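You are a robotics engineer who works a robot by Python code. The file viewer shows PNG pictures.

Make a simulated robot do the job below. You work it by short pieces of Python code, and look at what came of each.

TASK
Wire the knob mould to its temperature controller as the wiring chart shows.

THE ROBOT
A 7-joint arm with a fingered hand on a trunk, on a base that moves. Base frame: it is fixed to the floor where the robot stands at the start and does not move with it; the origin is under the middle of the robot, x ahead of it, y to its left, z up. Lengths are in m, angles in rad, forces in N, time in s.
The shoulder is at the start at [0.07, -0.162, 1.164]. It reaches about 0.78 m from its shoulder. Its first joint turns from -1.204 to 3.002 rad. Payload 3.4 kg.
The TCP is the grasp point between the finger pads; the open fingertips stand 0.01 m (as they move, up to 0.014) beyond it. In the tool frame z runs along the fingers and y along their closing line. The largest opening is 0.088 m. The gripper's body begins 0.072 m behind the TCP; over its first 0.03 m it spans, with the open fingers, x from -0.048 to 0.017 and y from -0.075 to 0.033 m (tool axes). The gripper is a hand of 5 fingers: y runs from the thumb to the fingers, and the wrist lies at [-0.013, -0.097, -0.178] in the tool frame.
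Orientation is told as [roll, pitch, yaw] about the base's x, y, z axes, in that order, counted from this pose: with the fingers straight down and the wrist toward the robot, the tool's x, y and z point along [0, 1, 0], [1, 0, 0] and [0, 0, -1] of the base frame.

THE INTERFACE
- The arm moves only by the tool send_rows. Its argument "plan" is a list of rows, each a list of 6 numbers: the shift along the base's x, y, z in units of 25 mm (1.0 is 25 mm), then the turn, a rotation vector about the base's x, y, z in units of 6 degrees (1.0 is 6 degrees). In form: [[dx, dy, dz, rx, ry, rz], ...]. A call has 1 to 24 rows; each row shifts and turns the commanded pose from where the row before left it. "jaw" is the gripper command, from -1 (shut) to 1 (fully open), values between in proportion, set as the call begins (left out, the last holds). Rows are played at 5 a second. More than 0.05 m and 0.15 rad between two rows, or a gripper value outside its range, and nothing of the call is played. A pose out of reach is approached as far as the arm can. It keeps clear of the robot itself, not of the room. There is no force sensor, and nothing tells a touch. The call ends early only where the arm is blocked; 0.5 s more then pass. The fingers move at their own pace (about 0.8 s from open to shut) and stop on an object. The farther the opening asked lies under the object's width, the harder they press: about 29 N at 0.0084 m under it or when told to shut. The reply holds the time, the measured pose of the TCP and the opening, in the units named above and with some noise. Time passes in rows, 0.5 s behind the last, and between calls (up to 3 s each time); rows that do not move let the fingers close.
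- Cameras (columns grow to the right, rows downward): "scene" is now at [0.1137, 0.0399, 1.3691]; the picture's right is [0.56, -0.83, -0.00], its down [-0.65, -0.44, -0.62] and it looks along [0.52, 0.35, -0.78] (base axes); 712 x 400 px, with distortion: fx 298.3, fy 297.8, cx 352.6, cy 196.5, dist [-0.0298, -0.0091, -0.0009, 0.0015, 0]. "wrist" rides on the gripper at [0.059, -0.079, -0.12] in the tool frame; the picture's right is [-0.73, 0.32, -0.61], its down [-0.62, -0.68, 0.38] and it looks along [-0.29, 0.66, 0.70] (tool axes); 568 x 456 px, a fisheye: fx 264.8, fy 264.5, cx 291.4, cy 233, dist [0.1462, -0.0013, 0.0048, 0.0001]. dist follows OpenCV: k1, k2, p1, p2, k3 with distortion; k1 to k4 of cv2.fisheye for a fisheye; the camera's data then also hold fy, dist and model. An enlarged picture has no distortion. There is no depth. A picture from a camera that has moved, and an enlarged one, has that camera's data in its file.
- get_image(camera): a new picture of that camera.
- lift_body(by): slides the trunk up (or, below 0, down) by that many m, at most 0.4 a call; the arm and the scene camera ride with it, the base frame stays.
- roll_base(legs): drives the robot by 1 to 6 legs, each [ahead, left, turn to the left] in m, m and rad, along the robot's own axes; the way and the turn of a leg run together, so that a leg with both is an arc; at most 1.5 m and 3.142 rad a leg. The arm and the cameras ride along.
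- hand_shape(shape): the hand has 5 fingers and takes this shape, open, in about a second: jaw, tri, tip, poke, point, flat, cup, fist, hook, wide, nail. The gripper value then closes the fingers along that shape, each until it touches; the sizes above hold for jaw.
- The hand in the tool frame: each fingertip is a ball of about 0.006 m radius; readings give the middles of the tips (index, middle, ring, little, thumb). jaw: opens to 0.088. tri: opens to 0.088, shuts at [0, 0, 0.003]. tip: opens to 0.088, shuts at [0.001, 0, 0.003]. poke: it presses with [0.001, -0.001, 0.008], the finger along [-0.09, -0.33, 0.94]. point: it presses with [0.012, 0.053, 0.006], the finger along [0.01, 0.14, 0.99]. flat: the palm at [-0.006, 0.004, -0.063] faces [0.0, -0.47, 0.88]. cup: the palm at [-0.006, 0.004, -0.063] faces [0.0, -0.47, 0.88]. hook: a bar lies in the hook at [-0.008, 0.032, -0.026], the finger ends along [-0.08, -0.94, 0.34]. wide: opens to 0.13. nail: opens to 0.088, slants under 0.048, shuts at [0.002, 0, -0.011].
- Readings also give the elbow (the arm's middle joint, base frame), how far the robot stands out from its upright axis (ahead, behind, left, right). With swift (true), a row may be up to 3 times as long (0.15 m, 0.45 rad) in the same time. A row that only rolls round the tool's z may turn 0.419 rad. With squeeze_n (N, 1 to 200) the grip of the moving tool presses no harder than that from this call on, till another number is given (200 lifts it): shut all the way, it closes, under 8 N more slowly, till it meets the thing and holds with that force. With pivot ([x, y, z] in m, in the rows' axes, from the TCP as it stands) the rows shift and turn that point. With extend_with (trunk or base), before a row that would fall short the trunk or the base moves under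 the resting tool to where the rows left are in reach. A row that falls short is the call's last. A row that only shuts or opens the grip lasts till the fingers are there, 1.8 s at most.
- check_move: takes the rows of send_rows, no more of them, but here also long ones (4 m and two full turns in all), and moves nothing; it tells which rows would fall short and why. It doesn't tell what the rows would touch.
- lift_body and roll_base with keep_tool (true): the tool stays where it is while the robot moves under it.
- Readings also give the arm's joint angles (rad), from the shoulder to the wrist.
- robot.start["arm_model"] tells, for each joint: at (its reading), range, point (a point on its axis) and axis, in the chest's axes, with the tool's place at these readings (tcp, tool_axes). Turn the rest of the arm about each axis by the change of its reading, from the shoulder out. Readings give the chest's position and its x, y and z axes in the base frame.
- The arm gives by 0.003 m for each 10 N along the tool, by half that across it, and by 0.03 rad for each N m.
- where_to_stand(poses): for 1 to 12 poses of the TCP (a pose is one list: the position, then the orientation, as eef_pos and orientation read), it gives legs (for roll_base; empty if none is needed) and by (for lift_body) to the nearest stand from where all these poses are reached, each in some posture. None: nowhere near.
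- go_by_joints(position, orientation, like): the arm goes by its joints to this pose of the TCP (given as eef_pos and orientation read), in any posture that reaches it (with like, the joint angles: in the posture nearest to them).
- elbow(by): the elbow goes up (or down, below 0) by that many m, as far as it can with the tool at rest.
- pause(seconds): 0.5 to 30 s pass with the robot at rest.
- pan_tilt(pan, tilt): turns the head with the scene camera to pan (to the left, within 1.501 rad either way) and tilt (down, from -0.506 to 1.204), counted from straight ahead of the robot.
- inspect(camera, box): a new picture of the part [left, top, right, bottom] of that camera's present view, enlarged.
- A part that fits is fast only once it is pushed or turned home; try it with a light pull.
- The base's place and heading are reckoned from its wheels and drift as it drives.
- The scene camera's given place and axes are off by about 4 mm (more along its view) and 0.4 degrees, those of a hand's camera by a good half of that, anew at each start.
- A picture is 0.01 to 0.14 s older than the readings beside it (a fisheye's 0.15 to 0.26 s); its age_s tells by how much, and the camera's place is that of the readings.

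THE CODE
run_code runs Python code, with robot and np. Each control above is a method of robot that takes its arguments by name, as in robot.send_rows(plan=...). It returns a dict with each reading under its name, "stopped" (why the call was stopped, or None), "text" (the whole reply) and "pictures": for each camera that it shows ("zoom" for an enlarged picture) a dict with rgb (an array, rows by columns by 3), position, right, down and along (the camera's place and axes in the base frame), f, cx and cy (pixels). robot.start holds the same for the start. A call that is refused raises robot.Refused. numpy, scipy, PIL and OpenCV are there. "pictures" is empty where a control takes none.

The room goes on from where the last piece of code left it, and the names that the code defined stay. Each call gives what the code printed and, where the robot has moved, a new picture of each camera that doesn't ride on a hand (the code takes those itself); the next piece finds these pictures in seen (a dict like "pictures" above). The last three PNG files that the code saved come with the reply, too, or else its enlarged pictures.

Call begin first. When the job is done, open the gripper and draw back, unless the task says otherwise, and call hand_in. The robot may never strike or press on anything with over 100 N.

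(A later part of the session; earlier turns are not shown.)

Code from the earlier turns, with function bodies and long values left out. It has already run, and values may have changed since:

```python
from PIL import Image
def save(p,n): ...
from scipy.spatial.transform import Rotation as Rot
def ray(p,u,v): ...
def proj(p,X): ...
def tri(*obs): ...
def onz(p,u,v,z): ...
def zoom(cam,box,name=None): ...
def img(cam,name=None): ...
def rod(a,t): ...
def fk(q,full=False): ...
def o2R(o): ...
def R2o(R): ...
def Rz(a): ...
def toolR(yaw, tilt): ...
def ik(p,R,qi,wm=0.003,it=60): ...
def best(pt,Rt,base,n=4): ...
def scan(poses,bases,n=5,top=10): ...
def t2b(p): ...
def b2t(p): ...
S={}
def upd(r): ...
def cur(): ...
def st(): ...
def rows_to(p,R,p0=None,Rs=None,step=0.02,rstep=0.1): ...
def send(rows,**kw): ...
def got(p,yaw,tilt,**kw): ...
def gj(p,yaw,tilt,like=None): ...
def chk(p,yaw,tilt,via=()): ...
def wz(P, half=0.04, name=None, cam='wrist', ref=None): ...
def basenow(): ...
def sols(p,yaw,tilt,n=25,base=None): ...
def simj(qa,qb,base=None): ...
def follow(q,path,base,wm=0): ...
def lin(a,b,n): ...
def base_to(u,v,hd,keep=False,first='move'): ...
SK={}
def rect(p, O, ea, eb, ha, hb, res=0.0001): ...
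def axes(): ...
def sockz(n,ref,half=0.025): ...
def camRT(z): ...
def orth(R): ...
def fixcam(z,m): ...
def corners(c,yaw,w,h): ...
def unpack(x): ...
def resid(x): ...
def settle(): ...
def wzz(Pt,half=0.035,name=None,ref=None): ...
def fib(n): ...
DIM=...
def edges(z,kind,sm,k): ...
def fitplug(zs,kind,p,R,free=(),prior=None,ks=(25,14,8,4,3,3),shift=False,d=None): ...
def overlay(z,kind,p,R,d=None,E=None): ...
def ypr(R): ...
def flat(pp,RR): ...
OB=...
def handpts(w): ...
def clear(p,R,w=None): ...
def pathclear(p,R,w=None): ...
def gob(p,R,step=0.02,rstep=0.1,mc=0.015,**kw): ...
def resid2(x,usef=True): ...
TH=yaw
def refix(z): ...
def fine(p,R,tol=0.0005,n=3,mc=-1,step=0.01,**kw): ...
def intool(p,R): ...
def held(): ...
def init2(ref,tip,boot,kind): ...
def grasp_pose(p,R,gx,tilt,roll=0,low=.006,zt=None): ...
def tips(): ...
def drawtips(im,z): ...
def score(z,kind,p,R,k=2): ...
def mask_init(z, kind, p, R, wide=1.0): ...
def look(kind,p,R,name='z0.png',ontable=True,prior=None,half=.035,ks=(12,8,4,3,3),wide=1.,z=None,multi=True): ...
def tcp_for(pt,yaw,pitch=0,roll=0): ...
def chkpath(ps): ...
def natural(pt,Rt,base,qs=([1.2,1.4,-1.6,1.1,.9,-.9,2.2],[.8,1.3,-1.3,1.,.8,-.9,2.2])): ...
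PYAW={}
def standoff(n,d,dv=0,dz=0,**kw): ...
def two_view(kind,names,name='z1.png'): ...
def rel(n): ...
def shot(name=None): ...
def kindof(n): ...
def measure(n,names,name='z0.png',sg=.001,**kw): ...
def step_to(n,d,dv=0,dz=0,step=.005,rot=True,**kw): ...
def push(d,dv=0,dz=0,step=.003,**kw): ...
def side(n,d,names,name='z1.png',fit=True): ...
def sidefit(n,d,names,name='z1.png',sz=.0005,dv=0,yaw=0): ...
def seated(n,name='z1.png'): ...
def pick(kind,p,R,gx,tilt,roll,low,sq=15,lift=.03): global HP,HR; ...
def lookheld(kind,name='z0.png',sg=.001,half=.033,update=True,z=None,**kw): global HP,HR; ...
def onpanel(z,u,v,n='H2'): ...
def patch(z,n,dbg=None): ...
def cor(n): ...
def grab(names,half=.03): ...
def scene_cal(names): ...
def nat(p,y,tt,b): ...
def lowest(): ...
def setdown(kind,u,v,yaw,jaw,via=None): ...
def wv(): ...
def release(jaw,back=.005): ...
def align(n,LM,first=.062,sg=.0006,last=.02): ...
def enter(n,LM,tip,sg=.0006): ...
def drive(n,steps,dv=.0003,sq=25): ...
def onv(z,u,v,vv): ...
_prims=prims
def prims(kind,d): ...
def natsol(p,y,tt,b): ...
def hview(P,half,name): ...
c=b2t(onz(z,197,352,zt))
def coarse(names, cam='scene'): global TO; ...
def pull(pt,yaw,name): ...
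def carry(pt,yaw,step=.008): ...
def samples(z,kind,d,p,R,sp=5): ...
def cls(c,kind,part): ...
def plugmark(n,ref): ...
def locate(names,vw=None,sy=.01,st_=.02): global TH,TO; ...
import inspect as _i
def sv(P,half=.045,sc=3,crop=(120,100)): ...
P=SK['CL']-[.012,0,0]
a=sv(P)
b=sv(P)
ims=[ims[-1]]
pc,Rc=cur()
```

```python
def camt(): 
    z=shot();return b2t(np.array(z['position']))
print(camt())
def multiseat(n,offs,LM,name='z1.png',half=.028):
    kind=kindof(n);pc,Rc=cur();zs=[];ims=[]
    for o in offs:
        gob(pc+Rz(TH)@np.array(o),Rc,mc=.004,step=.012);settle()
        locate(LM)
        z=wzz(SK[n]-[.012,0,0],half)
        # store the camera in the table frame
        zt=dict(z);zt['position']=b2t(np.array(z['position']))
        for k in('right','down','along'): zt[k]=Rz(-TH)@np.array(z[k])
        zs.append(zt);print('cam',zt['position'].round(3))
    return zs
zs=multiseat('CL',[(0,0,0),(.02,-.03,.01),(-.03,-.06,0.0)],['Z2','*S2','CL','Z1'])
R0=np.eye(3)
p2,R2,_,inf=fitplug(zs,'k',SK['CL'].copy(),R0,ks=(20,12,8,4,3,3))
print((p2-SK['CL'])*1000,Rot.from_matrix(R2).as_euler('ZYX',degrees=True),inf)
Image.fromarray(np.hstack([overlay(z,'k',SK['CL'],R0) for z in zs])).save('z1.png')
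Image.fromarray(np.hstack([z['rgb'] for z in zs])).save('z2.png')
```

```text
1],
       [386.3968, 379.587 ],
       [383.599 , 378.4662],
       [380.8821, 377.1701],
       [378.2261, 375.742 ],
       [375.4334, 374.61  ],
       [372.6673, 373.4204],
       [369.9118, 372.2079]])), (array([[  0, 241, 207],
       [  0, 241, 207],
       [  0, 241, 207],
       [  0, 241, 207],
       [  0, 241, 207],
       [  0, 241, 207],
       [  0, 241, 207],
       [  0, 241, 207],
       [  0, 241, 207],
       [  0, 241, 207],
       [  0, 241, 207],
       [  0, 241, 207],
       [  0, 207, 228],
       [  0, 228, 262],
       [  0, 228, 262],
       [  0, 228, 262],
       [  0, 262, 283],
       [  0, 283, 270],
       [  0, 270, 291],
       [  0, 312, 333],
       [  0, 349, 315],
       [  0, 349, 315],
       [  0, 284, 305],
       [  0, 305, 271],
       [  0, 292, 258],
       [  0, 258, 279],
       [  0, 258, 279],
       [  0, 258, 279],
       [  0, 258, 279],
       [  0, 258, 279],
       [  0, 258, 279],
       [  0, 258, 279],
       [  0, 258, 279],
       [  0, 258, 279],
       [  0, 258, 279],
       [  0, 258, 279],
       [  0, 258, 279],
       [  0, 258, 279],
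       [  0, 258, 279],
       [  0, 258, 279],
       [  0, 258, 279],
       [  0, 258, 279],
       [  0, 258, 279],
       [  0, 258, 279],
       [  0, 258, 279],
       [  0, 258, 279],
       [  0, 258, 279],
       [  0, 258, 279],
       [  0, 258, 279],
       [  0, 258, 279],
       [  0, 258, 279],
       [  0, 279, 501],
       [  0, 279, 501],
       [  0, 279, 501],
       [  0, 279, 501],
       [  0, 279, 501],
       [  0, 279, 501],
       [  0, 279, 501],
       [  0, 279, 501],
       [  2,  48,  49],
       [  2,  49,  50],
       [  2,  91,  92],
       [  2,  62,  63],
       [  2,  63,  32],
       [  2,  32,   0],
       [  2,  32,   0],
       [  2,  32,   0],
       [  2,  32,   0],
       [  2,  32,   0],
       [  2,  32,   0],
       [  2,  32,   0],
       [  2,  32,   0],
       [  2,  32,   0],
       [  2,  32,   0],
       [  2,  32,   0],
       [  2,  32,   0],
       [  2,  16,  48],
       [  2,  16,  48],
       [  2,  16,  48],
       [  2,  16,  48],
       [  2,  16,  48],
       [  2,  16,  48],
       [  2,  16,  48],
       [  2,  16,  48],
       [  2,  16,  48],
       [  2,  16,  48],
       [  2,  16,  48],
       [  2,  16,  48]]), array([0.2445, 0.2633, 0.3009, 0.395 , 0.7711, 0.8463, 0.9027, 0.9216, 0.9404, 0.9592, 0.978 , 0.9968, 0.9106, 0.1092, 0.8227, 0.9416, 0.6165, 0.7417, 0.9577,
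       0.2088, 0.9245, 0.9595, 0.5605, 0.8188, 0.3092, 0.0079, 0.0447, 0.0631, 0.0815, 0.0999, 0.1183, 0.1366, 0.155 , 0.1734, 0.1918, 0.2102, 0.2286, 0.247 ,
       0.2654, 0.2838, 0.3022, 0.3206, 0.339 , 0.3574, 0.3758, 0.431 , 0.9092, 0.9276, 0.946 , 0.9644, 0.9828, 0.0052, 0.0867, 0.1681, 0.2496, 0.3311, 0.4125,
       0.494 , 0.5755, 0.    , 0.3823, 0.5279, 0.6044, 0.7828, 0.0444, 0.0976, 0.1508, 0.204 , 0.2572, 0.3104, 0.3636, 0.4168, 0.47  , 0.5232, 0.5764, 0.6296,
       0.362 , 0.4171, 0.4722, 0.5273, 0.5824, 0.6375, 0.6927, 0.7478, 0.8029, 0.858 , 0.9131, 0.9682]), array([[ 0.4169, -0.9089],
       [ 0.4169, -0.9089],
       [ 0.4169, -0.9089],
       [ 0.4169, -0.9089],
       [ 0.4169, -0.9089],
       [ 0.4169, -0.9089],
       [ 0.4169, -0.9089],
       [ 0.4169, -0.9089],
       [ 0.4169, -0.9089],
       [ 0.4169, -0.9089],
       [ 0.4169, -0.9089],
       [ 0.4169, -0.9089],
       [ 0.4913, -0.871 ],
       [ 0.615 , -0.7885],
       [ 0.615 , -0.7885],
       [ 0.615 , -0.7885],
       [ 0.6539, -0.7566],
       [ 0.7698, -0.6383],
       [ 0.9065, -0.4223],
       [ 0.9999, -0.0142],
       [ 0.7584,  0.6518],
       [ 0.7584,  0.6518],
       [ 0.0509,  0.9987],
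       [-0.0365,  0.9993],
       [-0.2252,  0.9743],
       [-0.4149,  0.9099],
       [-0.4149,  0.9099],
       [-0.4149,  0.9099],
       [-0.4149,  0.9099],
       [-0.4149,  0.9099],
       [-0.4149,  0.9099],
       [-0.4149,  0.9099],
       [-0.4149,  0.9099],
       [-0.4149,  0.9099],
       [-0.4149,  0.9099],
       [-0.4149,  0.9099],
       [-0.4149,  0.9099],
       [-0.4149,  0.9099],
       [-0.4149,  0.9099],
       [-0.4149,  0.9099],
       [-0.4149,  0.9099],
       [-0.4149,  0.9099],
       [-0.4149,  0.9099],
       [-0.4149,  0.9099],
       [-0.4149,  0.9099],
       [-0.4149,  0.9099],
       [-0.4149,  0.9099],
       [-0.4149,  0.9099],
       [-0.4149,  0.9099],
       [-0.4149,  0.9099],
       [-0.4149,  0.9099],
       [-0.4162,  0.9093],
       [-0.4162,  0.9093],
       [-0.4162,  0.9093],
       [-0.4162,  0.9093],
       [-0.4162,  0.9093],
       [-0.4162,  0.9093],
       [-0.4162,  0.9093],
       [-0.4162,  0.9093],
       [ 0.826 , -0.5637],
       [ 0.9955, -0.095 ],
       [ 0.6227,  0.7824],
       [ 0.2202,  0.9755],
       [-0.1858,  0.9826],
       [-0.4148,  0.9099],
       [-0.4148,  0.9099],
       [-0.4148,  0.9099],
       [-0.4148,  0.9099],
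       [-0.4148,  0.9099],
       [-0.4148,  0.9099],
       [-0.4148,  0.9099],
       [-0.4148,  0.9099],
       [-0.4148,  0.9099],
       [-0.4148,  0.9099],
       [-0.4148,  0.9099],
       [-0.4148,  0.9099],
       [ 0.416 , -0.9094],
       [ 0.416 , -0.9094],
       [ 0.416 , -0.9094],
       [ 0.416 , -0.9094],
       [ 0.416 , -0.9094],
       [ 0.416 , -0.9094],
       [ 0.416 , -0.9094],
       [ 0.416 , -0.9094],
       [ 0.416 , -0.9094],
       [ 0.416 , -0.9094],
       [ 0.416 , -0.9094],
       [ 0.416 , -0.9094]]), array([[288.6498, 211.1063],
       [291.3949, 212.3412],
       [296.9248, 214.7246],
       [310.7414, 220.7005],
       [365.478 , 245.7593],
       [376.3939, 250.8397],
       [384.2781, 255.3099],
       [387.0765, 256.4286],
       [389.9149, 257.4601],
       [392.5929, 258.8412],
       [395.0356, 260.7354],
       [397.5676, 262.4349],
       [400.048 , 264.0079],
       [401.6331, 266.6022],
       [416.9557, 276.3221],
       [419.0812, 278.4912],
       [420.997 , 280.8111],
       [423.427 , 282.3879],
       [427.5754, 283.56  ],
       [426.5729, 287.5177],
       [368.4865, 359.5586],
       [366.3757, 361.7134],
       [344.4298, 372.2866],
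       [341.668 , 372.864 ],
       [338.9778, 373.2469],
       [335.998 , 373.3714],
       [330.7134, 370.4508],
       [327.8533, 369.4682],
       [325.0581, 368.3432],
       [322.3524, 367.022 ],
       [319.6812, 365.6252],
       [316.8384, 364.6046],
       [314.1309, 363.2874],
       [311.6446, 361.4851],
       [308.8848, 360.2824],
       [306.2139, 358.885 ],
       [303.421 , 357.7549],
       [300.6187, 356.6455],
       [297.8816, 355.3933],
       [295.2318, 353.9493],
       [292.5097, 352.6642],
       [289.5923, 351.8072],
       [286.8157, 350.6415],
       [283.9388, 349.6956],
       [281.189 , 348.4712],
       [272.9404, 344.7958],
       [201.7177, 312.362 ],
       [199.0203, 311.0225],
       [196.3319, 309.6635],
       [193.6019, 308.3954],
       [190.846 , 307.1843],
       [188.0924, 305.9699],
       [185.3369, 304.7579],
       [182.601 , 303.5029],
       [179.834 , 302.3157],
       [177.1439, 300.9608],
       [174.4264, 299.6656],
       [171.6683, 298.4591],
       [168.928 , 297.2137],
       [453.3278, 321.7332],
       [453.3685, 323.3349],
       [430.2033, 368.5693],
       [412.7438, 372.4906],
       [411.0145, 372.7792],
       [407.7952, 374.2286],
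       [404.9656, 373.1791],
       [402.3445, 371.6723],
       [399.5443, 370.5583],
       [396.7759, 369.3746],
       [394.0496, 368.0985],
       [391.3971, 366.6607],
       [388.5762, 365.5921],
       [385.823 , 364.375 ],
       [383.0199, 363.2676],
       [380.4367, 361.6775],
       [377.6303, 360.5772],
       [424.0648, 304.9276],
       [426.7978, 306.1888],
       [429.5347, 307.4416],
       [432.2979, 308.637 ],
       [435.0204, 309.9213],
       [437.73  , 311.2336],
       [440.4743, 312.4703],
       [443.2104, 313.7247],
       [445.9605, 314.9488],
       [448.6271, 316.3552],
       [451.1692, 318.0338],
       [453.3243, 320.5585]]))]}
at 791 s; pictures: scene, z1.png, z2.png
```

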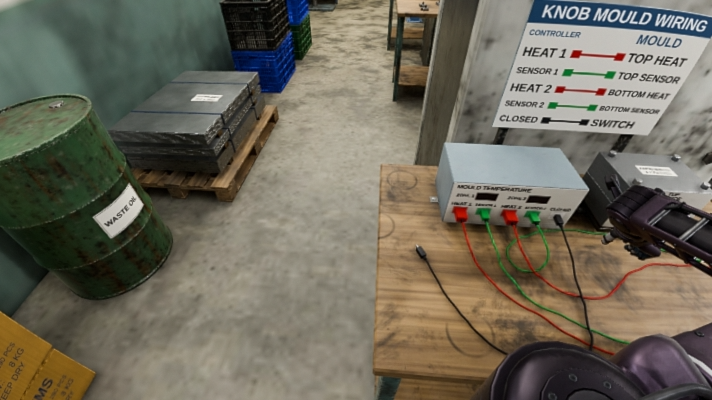

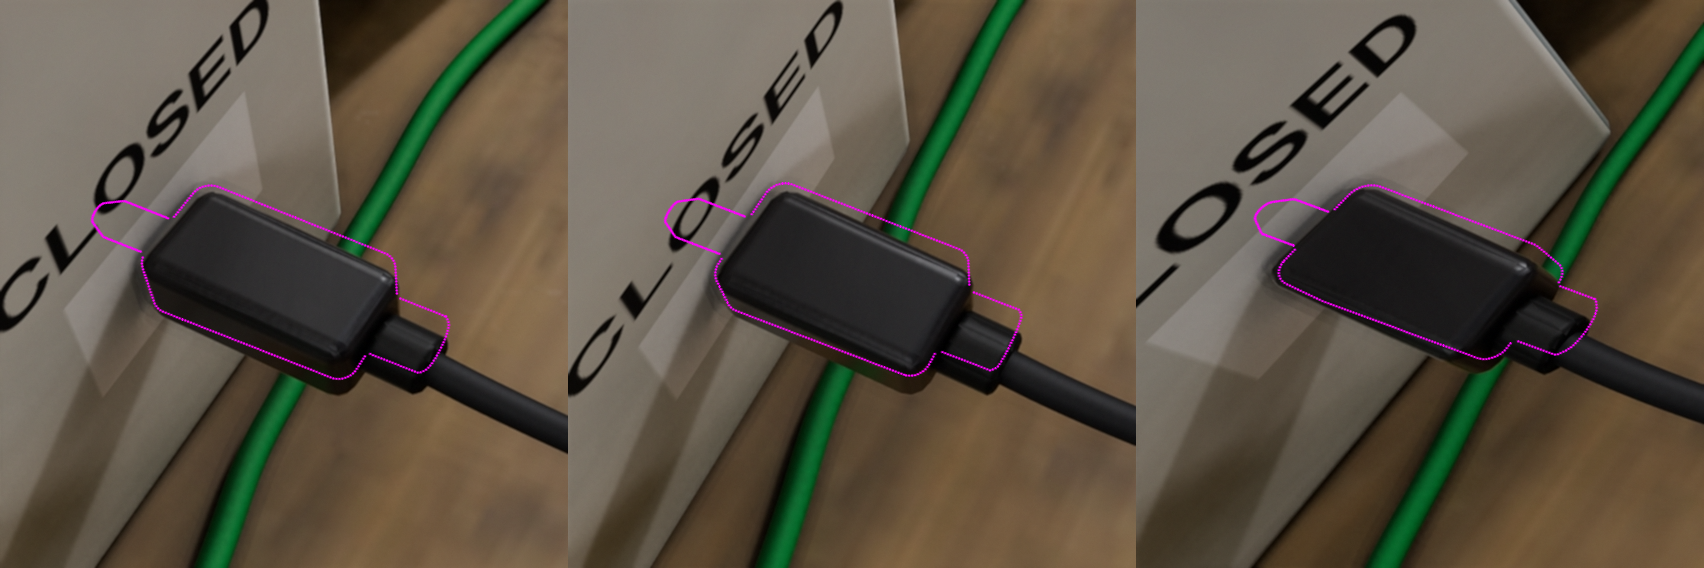

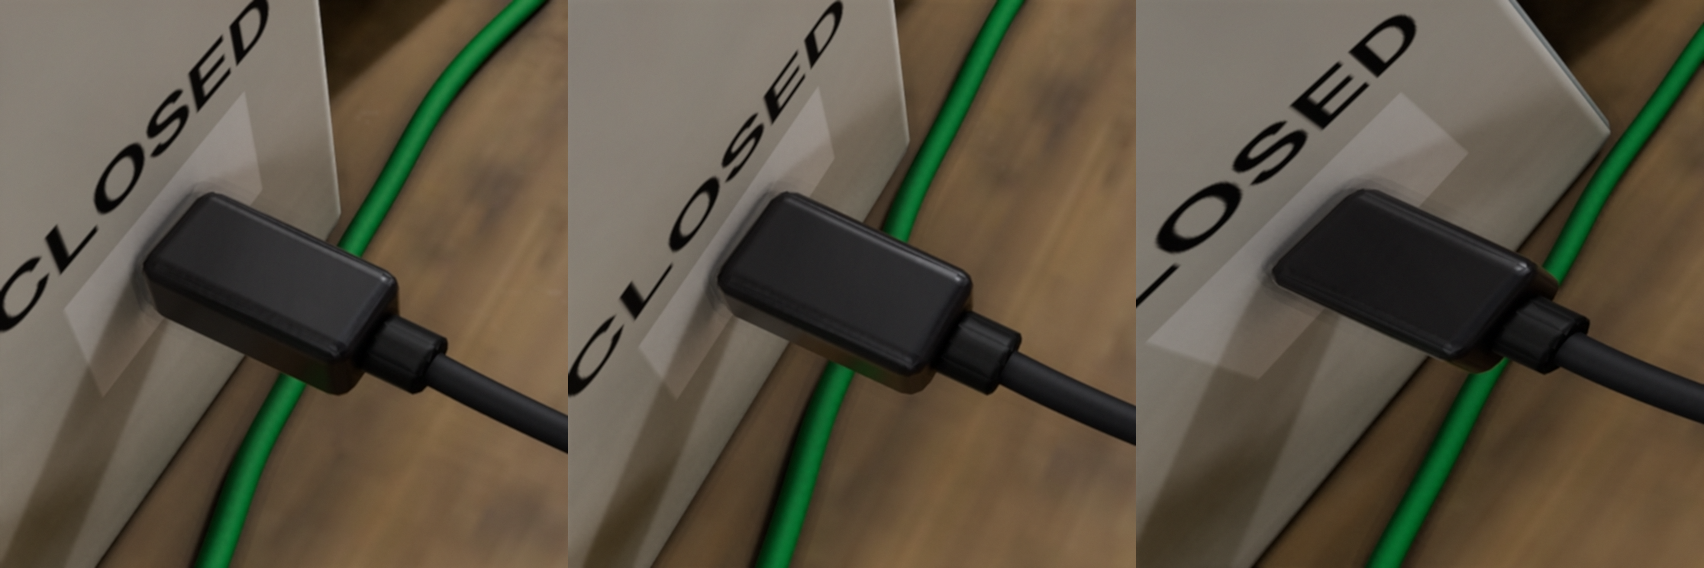

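```python
print((p2-SK['CL'])*1000,Rot.from_matrix(R2).as_euler('ZYX',degrees=True),inf['n'],inf['rms'],inf['sd'])
for z in zs: print(z['position'])
print(DIM['k'])
Image.fromarray(np.hstack([overlay(z,'k',p2,R2) for z in zs])).save('z1.png')
```

```text
[-1.2082  0.4267 -0.2853] [-3.4166 -0.4045 -0.4435] [178, 166, 88] 0.62 [0.05 0.06 0.22 5.94 9.45 2.53]
[ 0.8007 -0.1646  1.0802]
[ 0.8205 -0.1947  1.0904]
[ 0.7711 -0.2255  1.0832]
{'L': np.float64(0.0271157435851988), 'W': np.float64(0.01390478810862837), 'H': 0.0135, 'r': np.float64(0.0023175515000340547), 'Lp': 0.01, 's': 0, 'pw': 0.005, 'pt': 0.005, 'Lb': 0.0083, 'rb': np.float64(0.003843806921428947)}
at 791 s; pictures: z1.png
```

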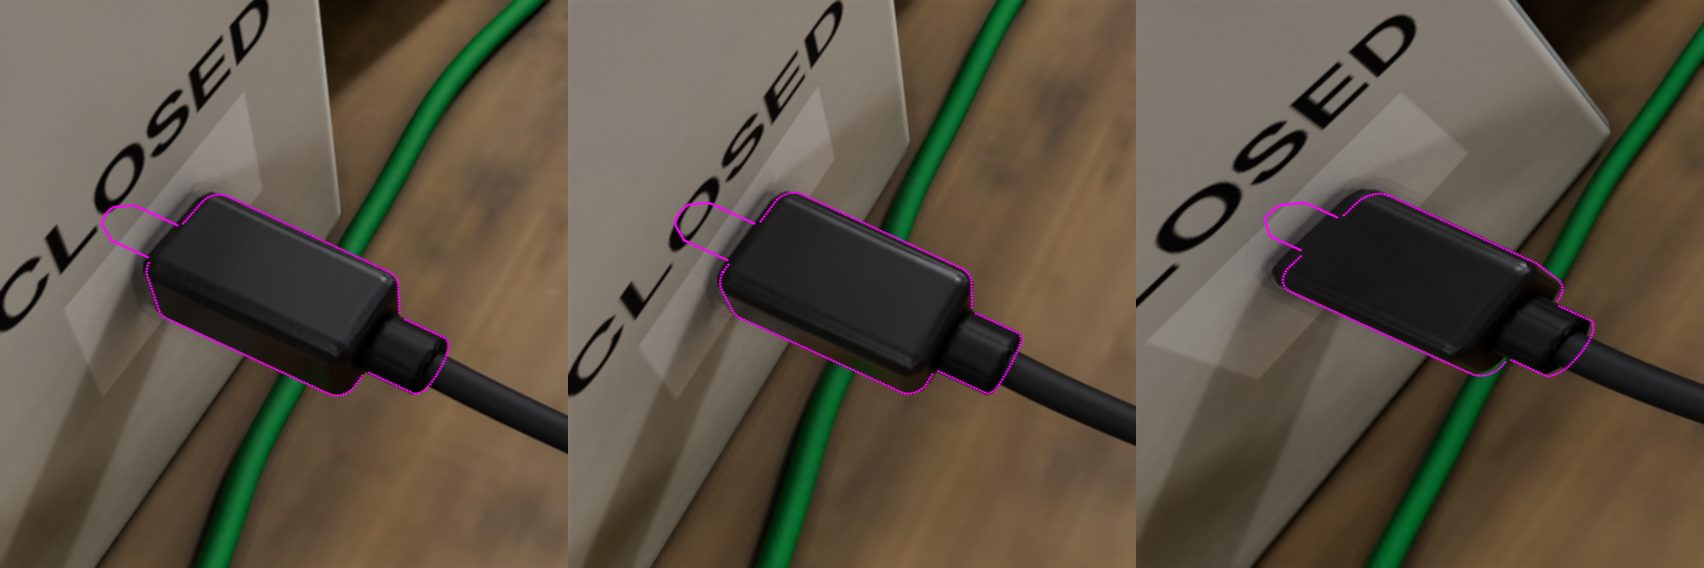

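```python
pc,Rc=cur();print(b2t(pc))
got(np.array([.80,-.30,.975]),-4,22,mc=.004);settle();print(camt())
got(np.array([.848,-.30,.975]),-4,20,mc=.004,step=.008);settle();print(camt());st()
a=wzz(SK['CL']-[.008,0,0],.018)['rgb'];b=wzz(SK['S2']-[.008,0,0],.02)['rgb'];c=wzz(SK['H2']-[.008,0,0],.025)['rgb']
Image.fromarray(np.hstack([a,b,c])).save('z1.png')
```

```text
[ 0.7598 -0.3011  0.9493]
Traceback (most recent call last):
  File "code131", line 2, in <module>
    got(np.array([.80,-.30,.975]),-4,22,mc=.004);settle();print(camt())
    ~~~^^^^^^^^^^^^^^^^^^^^^^^^^^^^^^^^^^^^^^^^^
  File "code13", line 23, in got
    def got(p,yaw,tilt,**kw): return gob(t2b(p),Rz(TH)@toolR(yaw*D,tilt*D),**kw)
                                     ~~~^^^^^^^^^^^^^^^^^^^^^^^^^^^^^^^^^^^^^^^^
  File "code27", line 26, in gob
    if bad: raise Exception('too close '+str(bad))
            ^^^^^^^^^^^^^^^^^^^^^^^^^^^^^^^^^^^^^^
Exception: too close {'ctl': (-0.055, 36), 'table': (-0.055, 36)}
at 791 s; pictures: none, as the robot has not moved
```

```python
import types
used={}
for k,v in list(globals().items()):
    if isinstance(v,types.FunctionType) and v.__globals__ is globals():
        def names(c):
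            s=set(c.co_names)
            for q in c.co_consts:
                if isinstance(q,types.CodeType): s|=names(q)
            return s
        for nme in names(v.__code__):
            if nme in globals() and not callable(globals()[nme]) and not isinstance(globals()[nme],types.ModuleType): used.setdefault(nme,[]).append(k)
for k,v in used.items(): print(k,v[:8])
```

```text
robot ['zoom', 'img', 'send', 'gj', 'chk', 'base_to', 'settle', 'chkpath']
T0p ['fk']
T0R ['fk']
JP ['fk']
JA ['fk']
q0 ['fk', 'best']
R0 ['o2R', 'R2o']
QM ['ik', 'best']
QH ['ik', 'best']
QR ['ik']
rng ['best']
D ['scan', 'st', 'rows_to', 'got', 'gj', 'chk', 'sols', 'follow']
TH ['t2b', 'b2t', 'st', 'got', 'gj', 'chk', 'basenow', 'base_to']
TO ['t2b', 'b2t', 'clear', 'locate', 'scene_cal', 'coarse']
S ['upd', 'cur', 'st', 'basenow', 'base_to', 'shot', 'clear', 'tips']
CR ['shot']
CP ['shot']
SK ['sockz', 'patch', 'grab', 'locate', 'standoff', 'scene_cal', 'rel', 'side']
PW ['patch', 'cor', 'coarse']
SZ ['patch', 'cor', 'coarse']
PYAW ['patch', 'standoff', 'rel', 'side', 'sidefit', 'seated', 'cor', 'plugmark']
PH ['patch', 'cor', 'coarse']
MOUNT ['grab', 'wzz', 'coarse']
CN ['unpack', 'resid2']
views ['resid', 'resid2']
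CIR ['prims', '_prims']
INHAND ['samples']
DIM ['fitplug', 'overlay', 'look', 'init2', 'score', 'mask_init', 'rel', 'step_to']
OB ['clear']
dM ['refix']
ZT ['grasp_pose', 'look', 'init2', 'setdown']
TRI ['grasp_pose']
HP ['held', 'lookheld', 'tcp_for', 'step_to', 'pick']
HR ['held', 'lookheld', 'tcp_for', 'step_to', 'pick']
SPH ['_prims']
BOX ['_prims']
at 791 s; pictures: none, as the robot has not moved
```

```python
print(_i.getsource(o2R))
R0=np.array([[0,1,0],[1,0,0],[0,0,-1.]]).T
st()
import copy
BK={k:copy.deepcopy(globals()[k]) for k in ['T0p','T0R','JP','JA','q0','R0','QM','QH','QR','D','CR','CP','PW','PH','MOUNT','CIR','ZT','SPH','BOX']}
def guard():
    for k,v in BK.items():
        try: same=np.array_equal(np.asarray(globals()[k]),np.asarray(v))
        except Exception: same=True
        if not same: print('RESTORED',k);globals()[k]=copy.deepcopy(v)
print(OB)
got(np.array([.80,-.30,.975]),-4,22,mc=.004);settle();print(camt())
got(np.array([.848,-.30,.975]),-4,20,mc=.004,step=.008);settle();print(camt());st()
a=wzz(SK['CL']-[.008,0,0],.018)['rgb'];b=wzz(SK['S2']-[.008,0,0],.02)['rgb'];c=wzz(SK['H2']-[.008,0,0],.025)['rgb']
Image.fromarray(np.hstack([a,b,c])).save('z1.png')
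```

```text
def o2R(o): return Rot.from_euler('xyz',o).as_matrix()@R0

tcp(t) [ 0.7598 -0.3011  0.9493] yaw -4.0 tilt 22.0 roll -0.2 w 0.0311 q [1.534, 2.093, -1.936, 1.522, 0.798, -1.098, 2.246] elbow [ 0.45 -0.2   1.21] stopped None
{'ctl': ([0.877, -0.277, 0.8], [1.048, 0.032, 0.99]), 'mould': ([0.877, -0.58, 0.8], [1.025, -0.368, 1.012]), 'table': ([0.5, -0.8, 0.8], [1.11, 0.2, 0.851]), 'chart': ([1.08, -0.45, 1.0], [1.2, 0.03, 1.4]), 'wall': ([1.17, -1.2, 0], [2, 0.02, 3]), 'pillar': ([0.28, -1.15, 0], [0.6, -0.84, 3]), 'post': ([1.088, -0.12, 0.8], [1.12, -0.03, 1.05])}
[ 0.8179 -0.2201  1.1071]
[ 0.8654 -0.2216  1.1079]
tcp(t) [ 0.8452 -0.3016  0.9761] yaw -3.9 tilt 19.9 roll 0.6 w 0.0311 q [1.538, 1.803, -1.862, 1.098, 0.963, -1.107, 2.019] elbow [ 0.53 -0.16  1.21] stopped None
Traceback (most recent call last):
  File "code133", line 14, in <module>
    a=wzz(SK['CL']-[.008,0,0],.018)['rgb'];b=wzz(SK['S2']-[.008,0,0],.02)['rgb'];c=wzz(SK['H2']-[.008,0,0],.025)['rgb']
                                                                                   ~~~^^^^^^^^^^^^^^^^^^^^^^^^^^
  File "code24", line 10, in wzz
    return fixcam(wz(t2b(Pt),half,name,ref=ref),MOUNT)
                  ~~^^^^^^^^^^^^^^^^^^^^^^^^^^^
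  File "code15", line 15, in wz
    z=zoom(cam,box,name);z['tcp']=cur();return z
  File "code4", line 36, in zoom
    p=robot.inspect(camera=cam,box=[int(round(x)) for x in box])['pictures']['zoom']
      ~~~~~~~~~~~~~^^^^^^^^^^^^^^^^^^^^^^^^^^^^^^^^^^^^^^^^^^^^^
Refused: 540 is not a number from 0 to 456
at 795 s; pictures: scene, 1690_zoom.png, 1692_zoom.png
```

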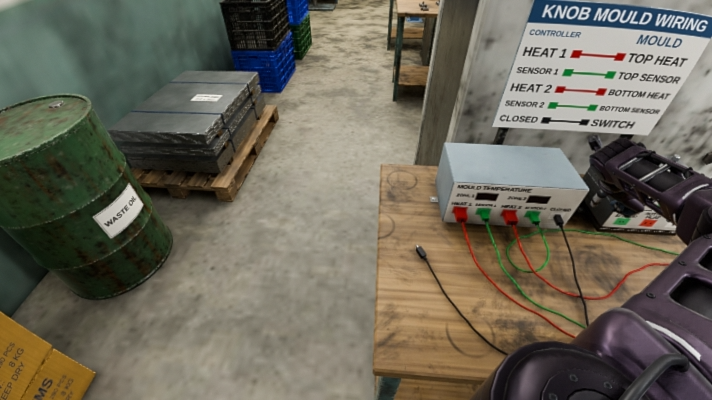

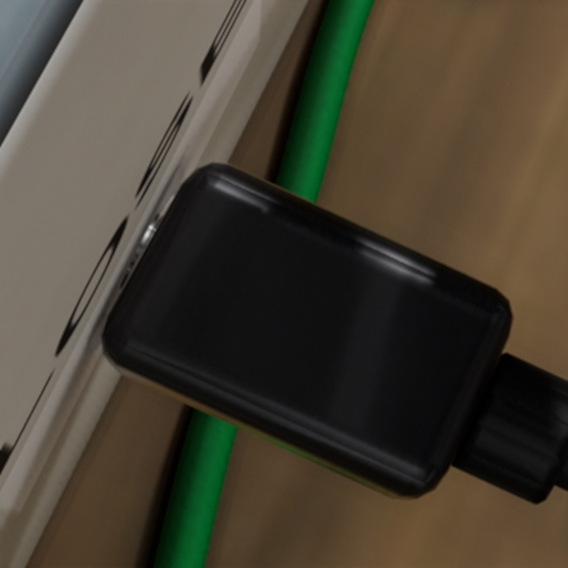

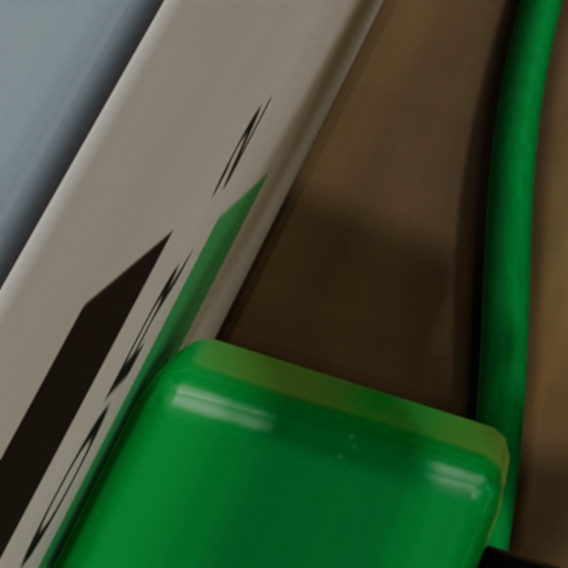

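```python
guard()
got(np.array([.79,-.30,.985]),-4,22,mc=.004);settle()
for n,v in (('S2',-.23),('H2',-.175),('S1',-.115)):
    got(np.array([.79,v,.985]),-4,22,mc=.004);settle()
    locate(['Z2','Z1','*S2','*S1']);seated(n,name='s_%s.png'%n)
st()
```

```text
located ['Z2'] ['*S2'] shift mm [ 0.88 -0.6   2.55] yaw 0.09 rms 0.97
S2 face [-0.12  0.1  -0.02] [0.4 0.7 0.5] [89] 0.48 [ 0.17  0.1   0.39 25.4  30.22  5.75]
located ['Z2', 'Z1'] ['*S2', '*S1'] shift mm [ 0.24  1.02 -1.06] yaw -0.12 rms 1.49
H2 face [ 0.01  0.16 -0.04] [-0.2 -0.1  0.4] [115] 0.32 [ 0.1   0.07  0.39 13.93 17.11  3.5 ]
located ['Z2', 'Z1'] ['*S2', '*S1'] shift mm [-0.14  0.37 -0.48] yaw 0.12 rms 0.8
S1 face [-0.13 -0.04 -0.01] [-0.2  0.6  0.9] [93] 0.5 [ 0.16  0.09  0.39 24.12 29.8   5.38]
tcp(t) [ 0.7903 -0.1142  0.9858] yaw -4.0 tilt 22.3 roll 0.1 w 0.0311 q [0.773, 1.827, -1.288, 1.897, 0.911, -1.424, 2.801] elbow [ 0.54 -0.15  1.28] stopped None
at 802 s; pictures: scene, s_S2.png, s_H2.png, s_S1.png
```

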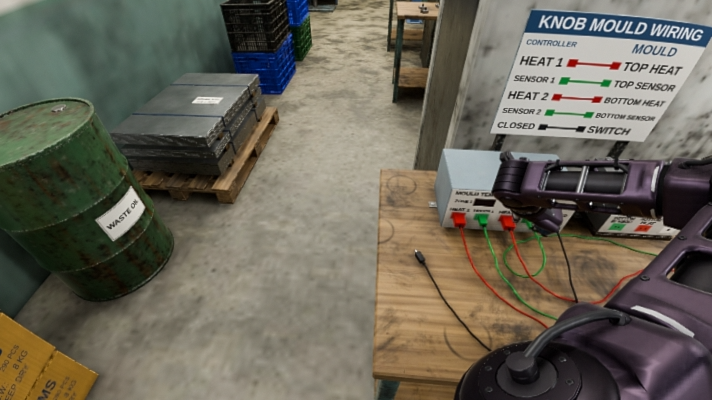

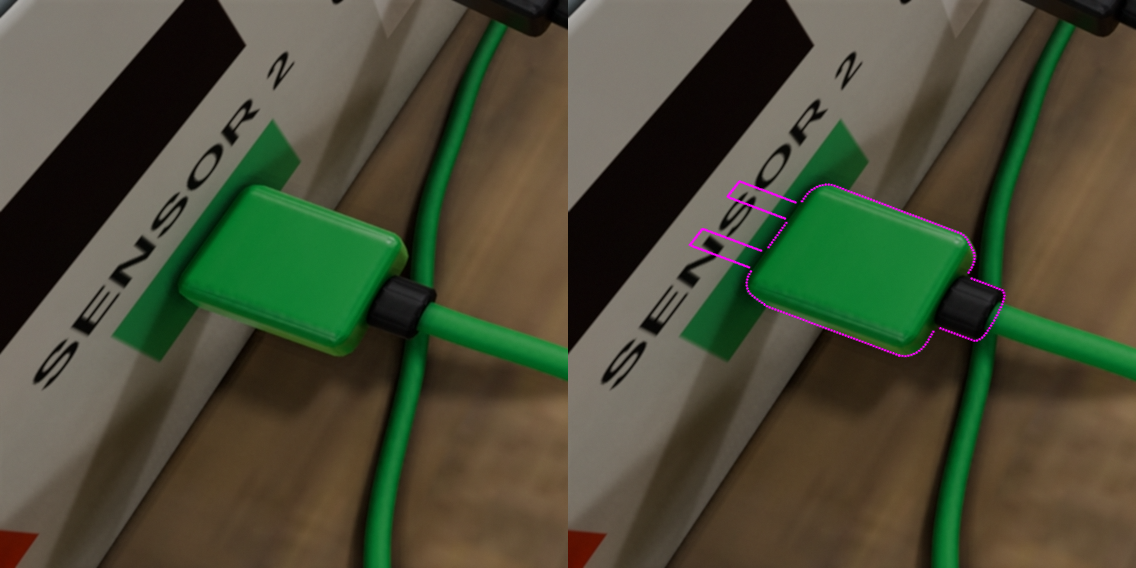

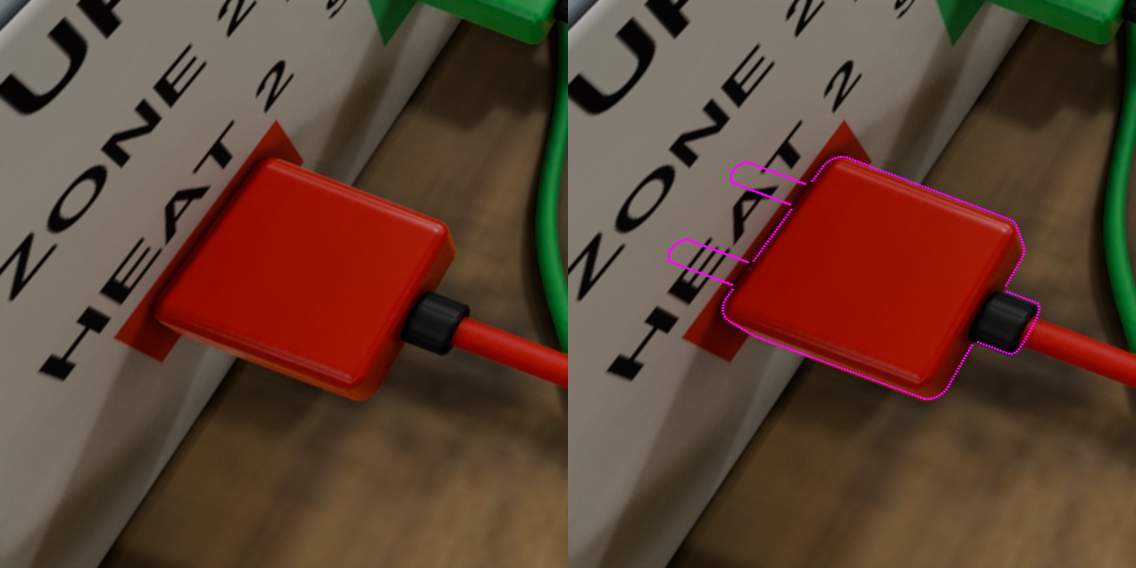

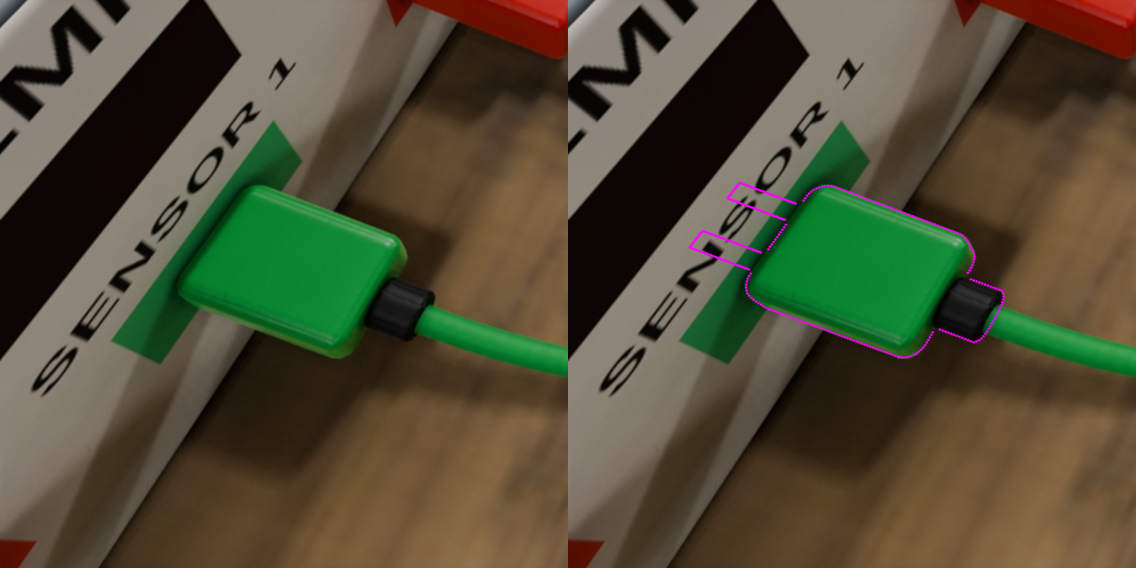

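```python
DIM['k']['L']=.028
try: _prims.cache_clear()
except Exception as e: print(e)
def sockgrasp(n,gx,tilt,roll,low,gap=0):
    kind=kindof(n);Rn=Rz(TH+PYAW.get(n,0))
    return grasp_pose(t2b(SK[n])-gap*Rn[:,0],Rn,gx,tilt,roll,low,zt=SK[n][2]-DIM[kind]['H']/2)
got(np.array([.79,-.24,.975]),-4,22,mc=.004);settle();locate(['Z2','*S2'])
gp,gR=sockgrasp('CL',.0175,18,4,.0056);print(b2t(gp),clear(gp,gR))
U_,V_,Z_=axes()
gob(gp+Z_*.02-U_*.012,gR,mc=.002,step=.01);settle();locate(['Z2','*S2']);seated('CL');st()
```

```text
'function' object has no attribute 'cache_clear'
located ['Z2'] ['*S2'] shift mm [-0.77 -0.9  -1.57] yaw -0.02 rms 0.99
tip heights [53.3 49.2 51. ]
[ 0.8594 -0.24    0.906 ] {'ctl': (0.0097, 0), 'mould': (0.0909, 6), 'table': (0.0437, 1), 'chart': (0.1742, 37), 'wall': (0.2642, 37), 'pillar': (0.5996, 30), 'post': (0.1832, 37)}
located ['Z2'] ['*S2'] shift mm [0.69 0.13 1.77] yaw -0.13 rms 1.69
CL face [-0.49  0.25 -0.27] [-3.  -1.7  0.1] [142] 0.5 [ 0.11  0.19  0.34 28.33 25.05 17.85]
tcp(t) [ 0.8469 -0.2408  0.9261] yaw -0.3 tilt 18.0 roll 3.8 w 0.0311 q [0.719, 1.682, -1.45, 1.246, 0.986, -0.986, 2.398] elbow [ 0.56 -0.14  1.23] stopped None
at 808 s; pictures: scene, z1.png
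```

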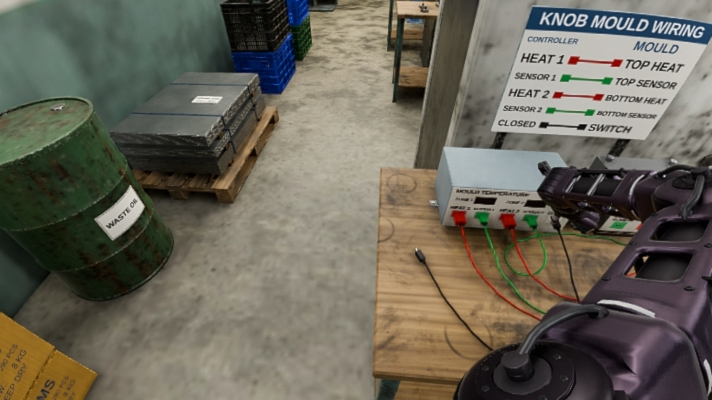

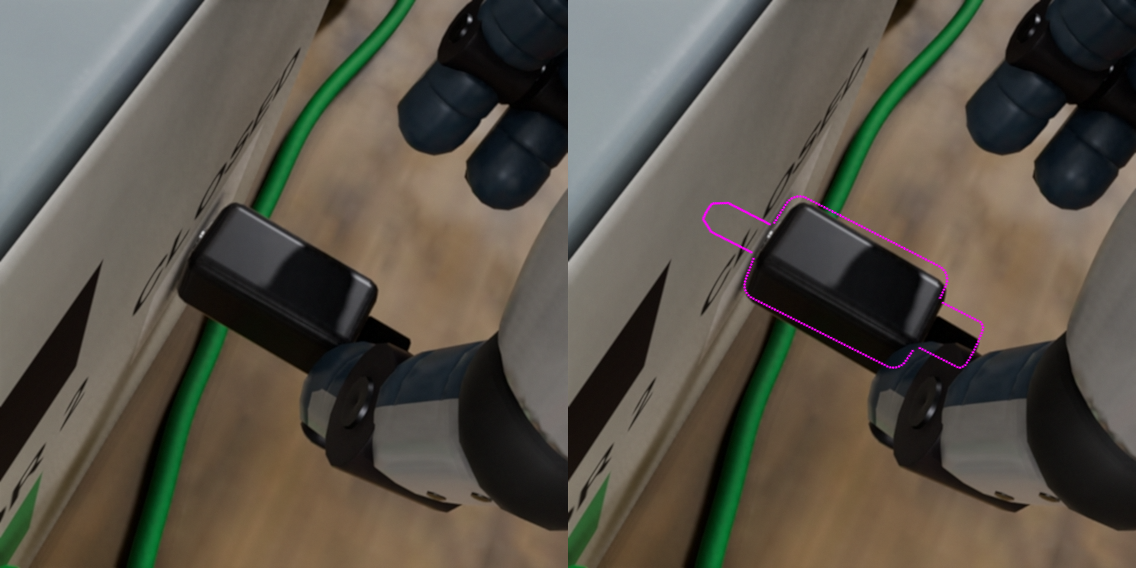

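```python
gp,gR=sockgrasp('CL',.0175,24,4,.0052);print(b2t(gp),clear(gp,gR))
gob(gp+Z_*.016-U_*.002,gR,mc=.002,step=.006);settle();locate(['Z2','*S2'])
gp,gR=sockgrasp('CL',.0175,24,4,.0052)
gob(gp,gR,mc=-1,step=.005);settle();st()
def gapv(n,half=.022): return wzz(SK[n]-[.012,0,0],half)['rgb']
a=gapv('CL')
send([[0]*6]*2,jaw=-1,squeeze_n=12);settle();print(S['width'],np.array(S['fingertips'])[[0,1,4]].ravel())
b=gapv('CL');seated('CL')
Image.fromarray(np.hstack([a,b])).save('z2.png')
```

```text
tip heights [54.3 48.8 51.2]
[ 0.8591 -0.24    0.9044] {'ctl': (0.0097, 0), 'mould': (0.0919, 4), 'table': (0.0421, 1), 'chart': (0.1896, 37), 'wall': (0.2796, 37), 'pillar': (0.5966, 30), 'post': (0.1986, 37)}
located ['Z2'] ['*S2'] shift mm [ 0.44 -0.06  0.68] yaw 0.11 rms 1.4
tip heights [54.3 48.8 51.2]
tcp(t) [ 0.859  -0.2402  0.9025] yaw 0.1 tilt 23.9 roll 4.2 w 0.0311 q [0.696, 1.644, -1.497, 1.223, 0.881, -0.892, 2.569] elbow [ 0.57 -0.13  1.22] stopped None
0.009 [ 0.0082  0.011   0.0032 -0.0073  0.0106  0.0027 -0.0007 -0.0103  0.0027]
CL face [-1.93  0.84 -0.77] [-1.9 -1.  -1.7] [58] 1.02 [ 0.15  0.22  0.33 38.67 35.45 29.31]
at 814 s; pictures: scene, z1.png, z2.png
```

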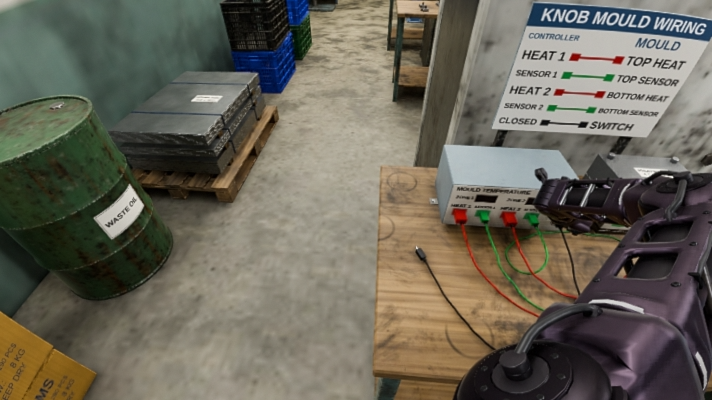

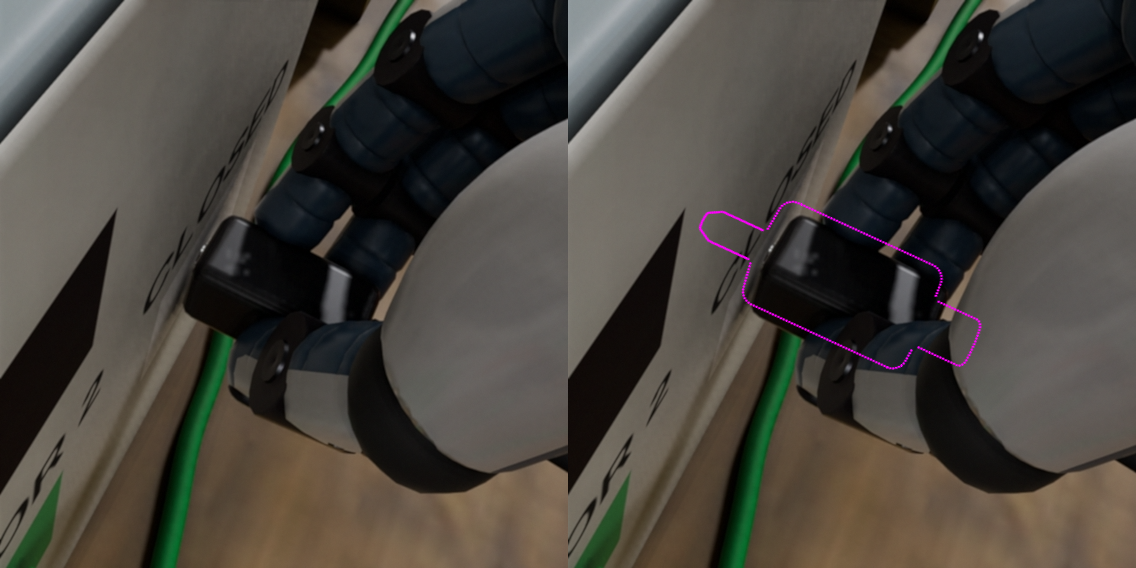

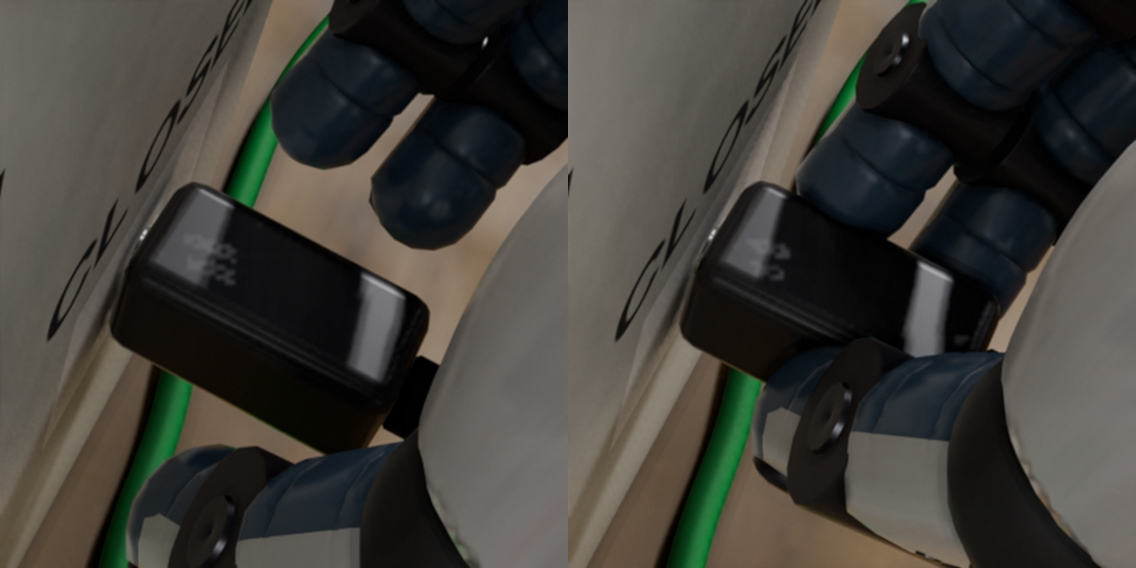

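```python
send([[0]*6],jaw=-1,squeeze_n=22);ims=[]
for d_,dv_ in ((.002,-.0008),(.002,-.0004),(.002,0)):
    push(d_,dv=dv_,step=.001);ims.append(gapv('CL'));print(np.array(S['fingertips'])[[0,1,4]].ravel())
Image.fromarray(np.hstack(ims)).save('z2.png')
```

```text
[ 0.0052  0.01    0.0035 -0.0087  0.01    0.0034 -0.0005 -0.0113  0.0017]
[ 0.0057  0.0097  0.0018 -0.0087  0.01    0.0034 -0.0014 -0.0105  0.0024]
[ 0.0065  0.0107  0.0019 -0.0087  0.01    0.0034 -0.0014 -0.0105  0.0024]
at 819 s; pictures: scene, z2.png
```

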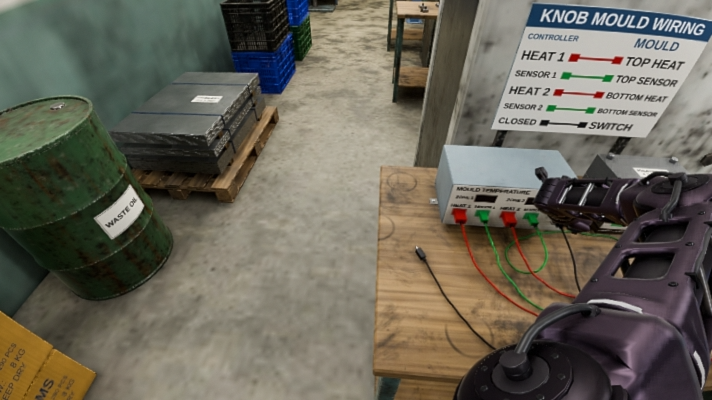

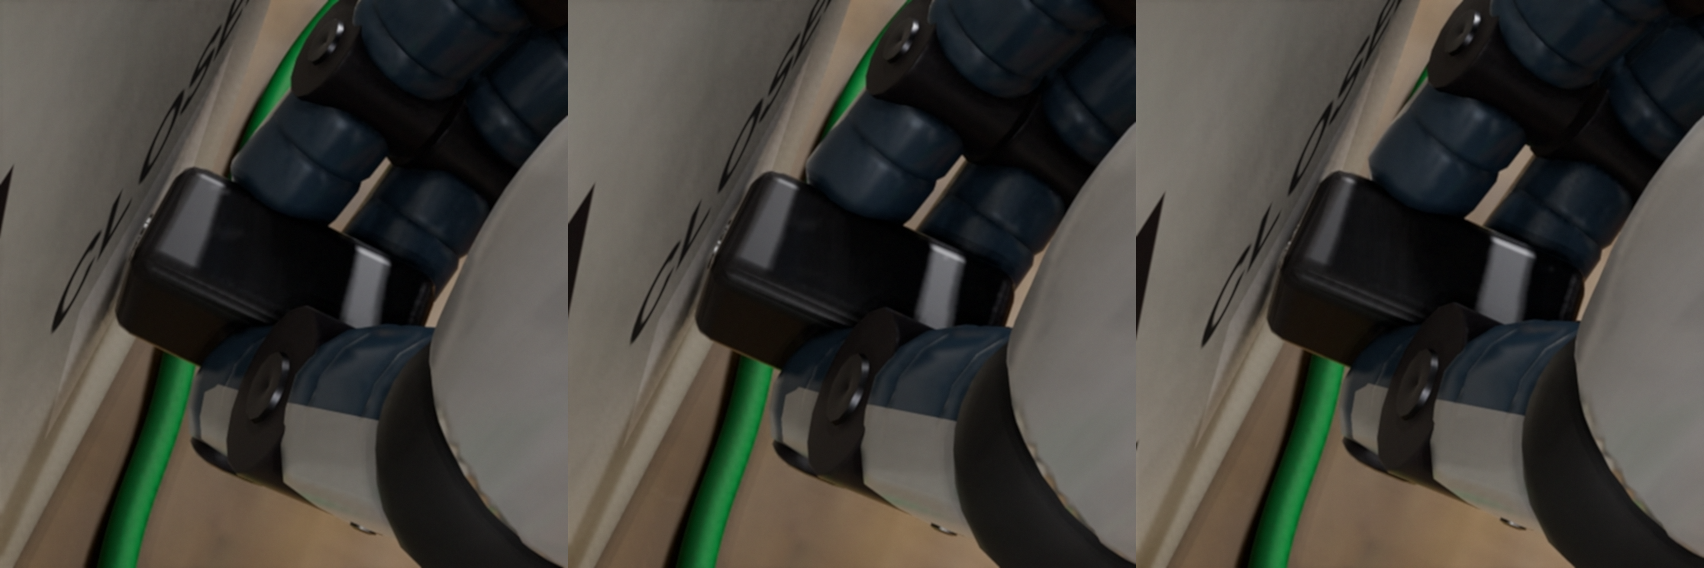

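```python
push(.002,dv=-.0004,step=.001);a=gapv('CL');print(np.array(S['fingertips'])[[0,1,4]].ravel())
push(-.006,step=.002);b=gapv('CL')
send([[0]*6]*3,jaw=-.3);settle();c=gapv('CL')
Image.fromarray(np.hstack([a,b,c])).save('z2.png')
push(-.012,dz=.022,step=.005);push(-.04,dz=.035,step=.012);st()
locate(['Z2','*S2']);seated('CL')
```

```text
[ 0.007   0.0097  0.0022 -0.0087  0.01    0.0034 -0.0014 -0.0105  0.0024]
tcp(t) [ 0.8092 -0.2432  0.9606] yaw 0.1 tilt 24.2 roll 4.1 w 0.0304 q [0.737, 1.913, -1.497, 1.581, 0.853, -0.979, 2.625] elbow [ 0.52 -0.16  1.27] stopped None
located ['Z2'] ['*S2'] shift mm [-1.18  0.83 -1.83] yaw -0.11 rms 0.97
CL face [ 0.06  0.07 -0.09] [-0.7  0.7 -1.8] [134] 0.33 [ 0.17  0.14  0.36 20.01 22.14 11.53]
at 828 s; pictures: scene, z2.png, z1.png
```

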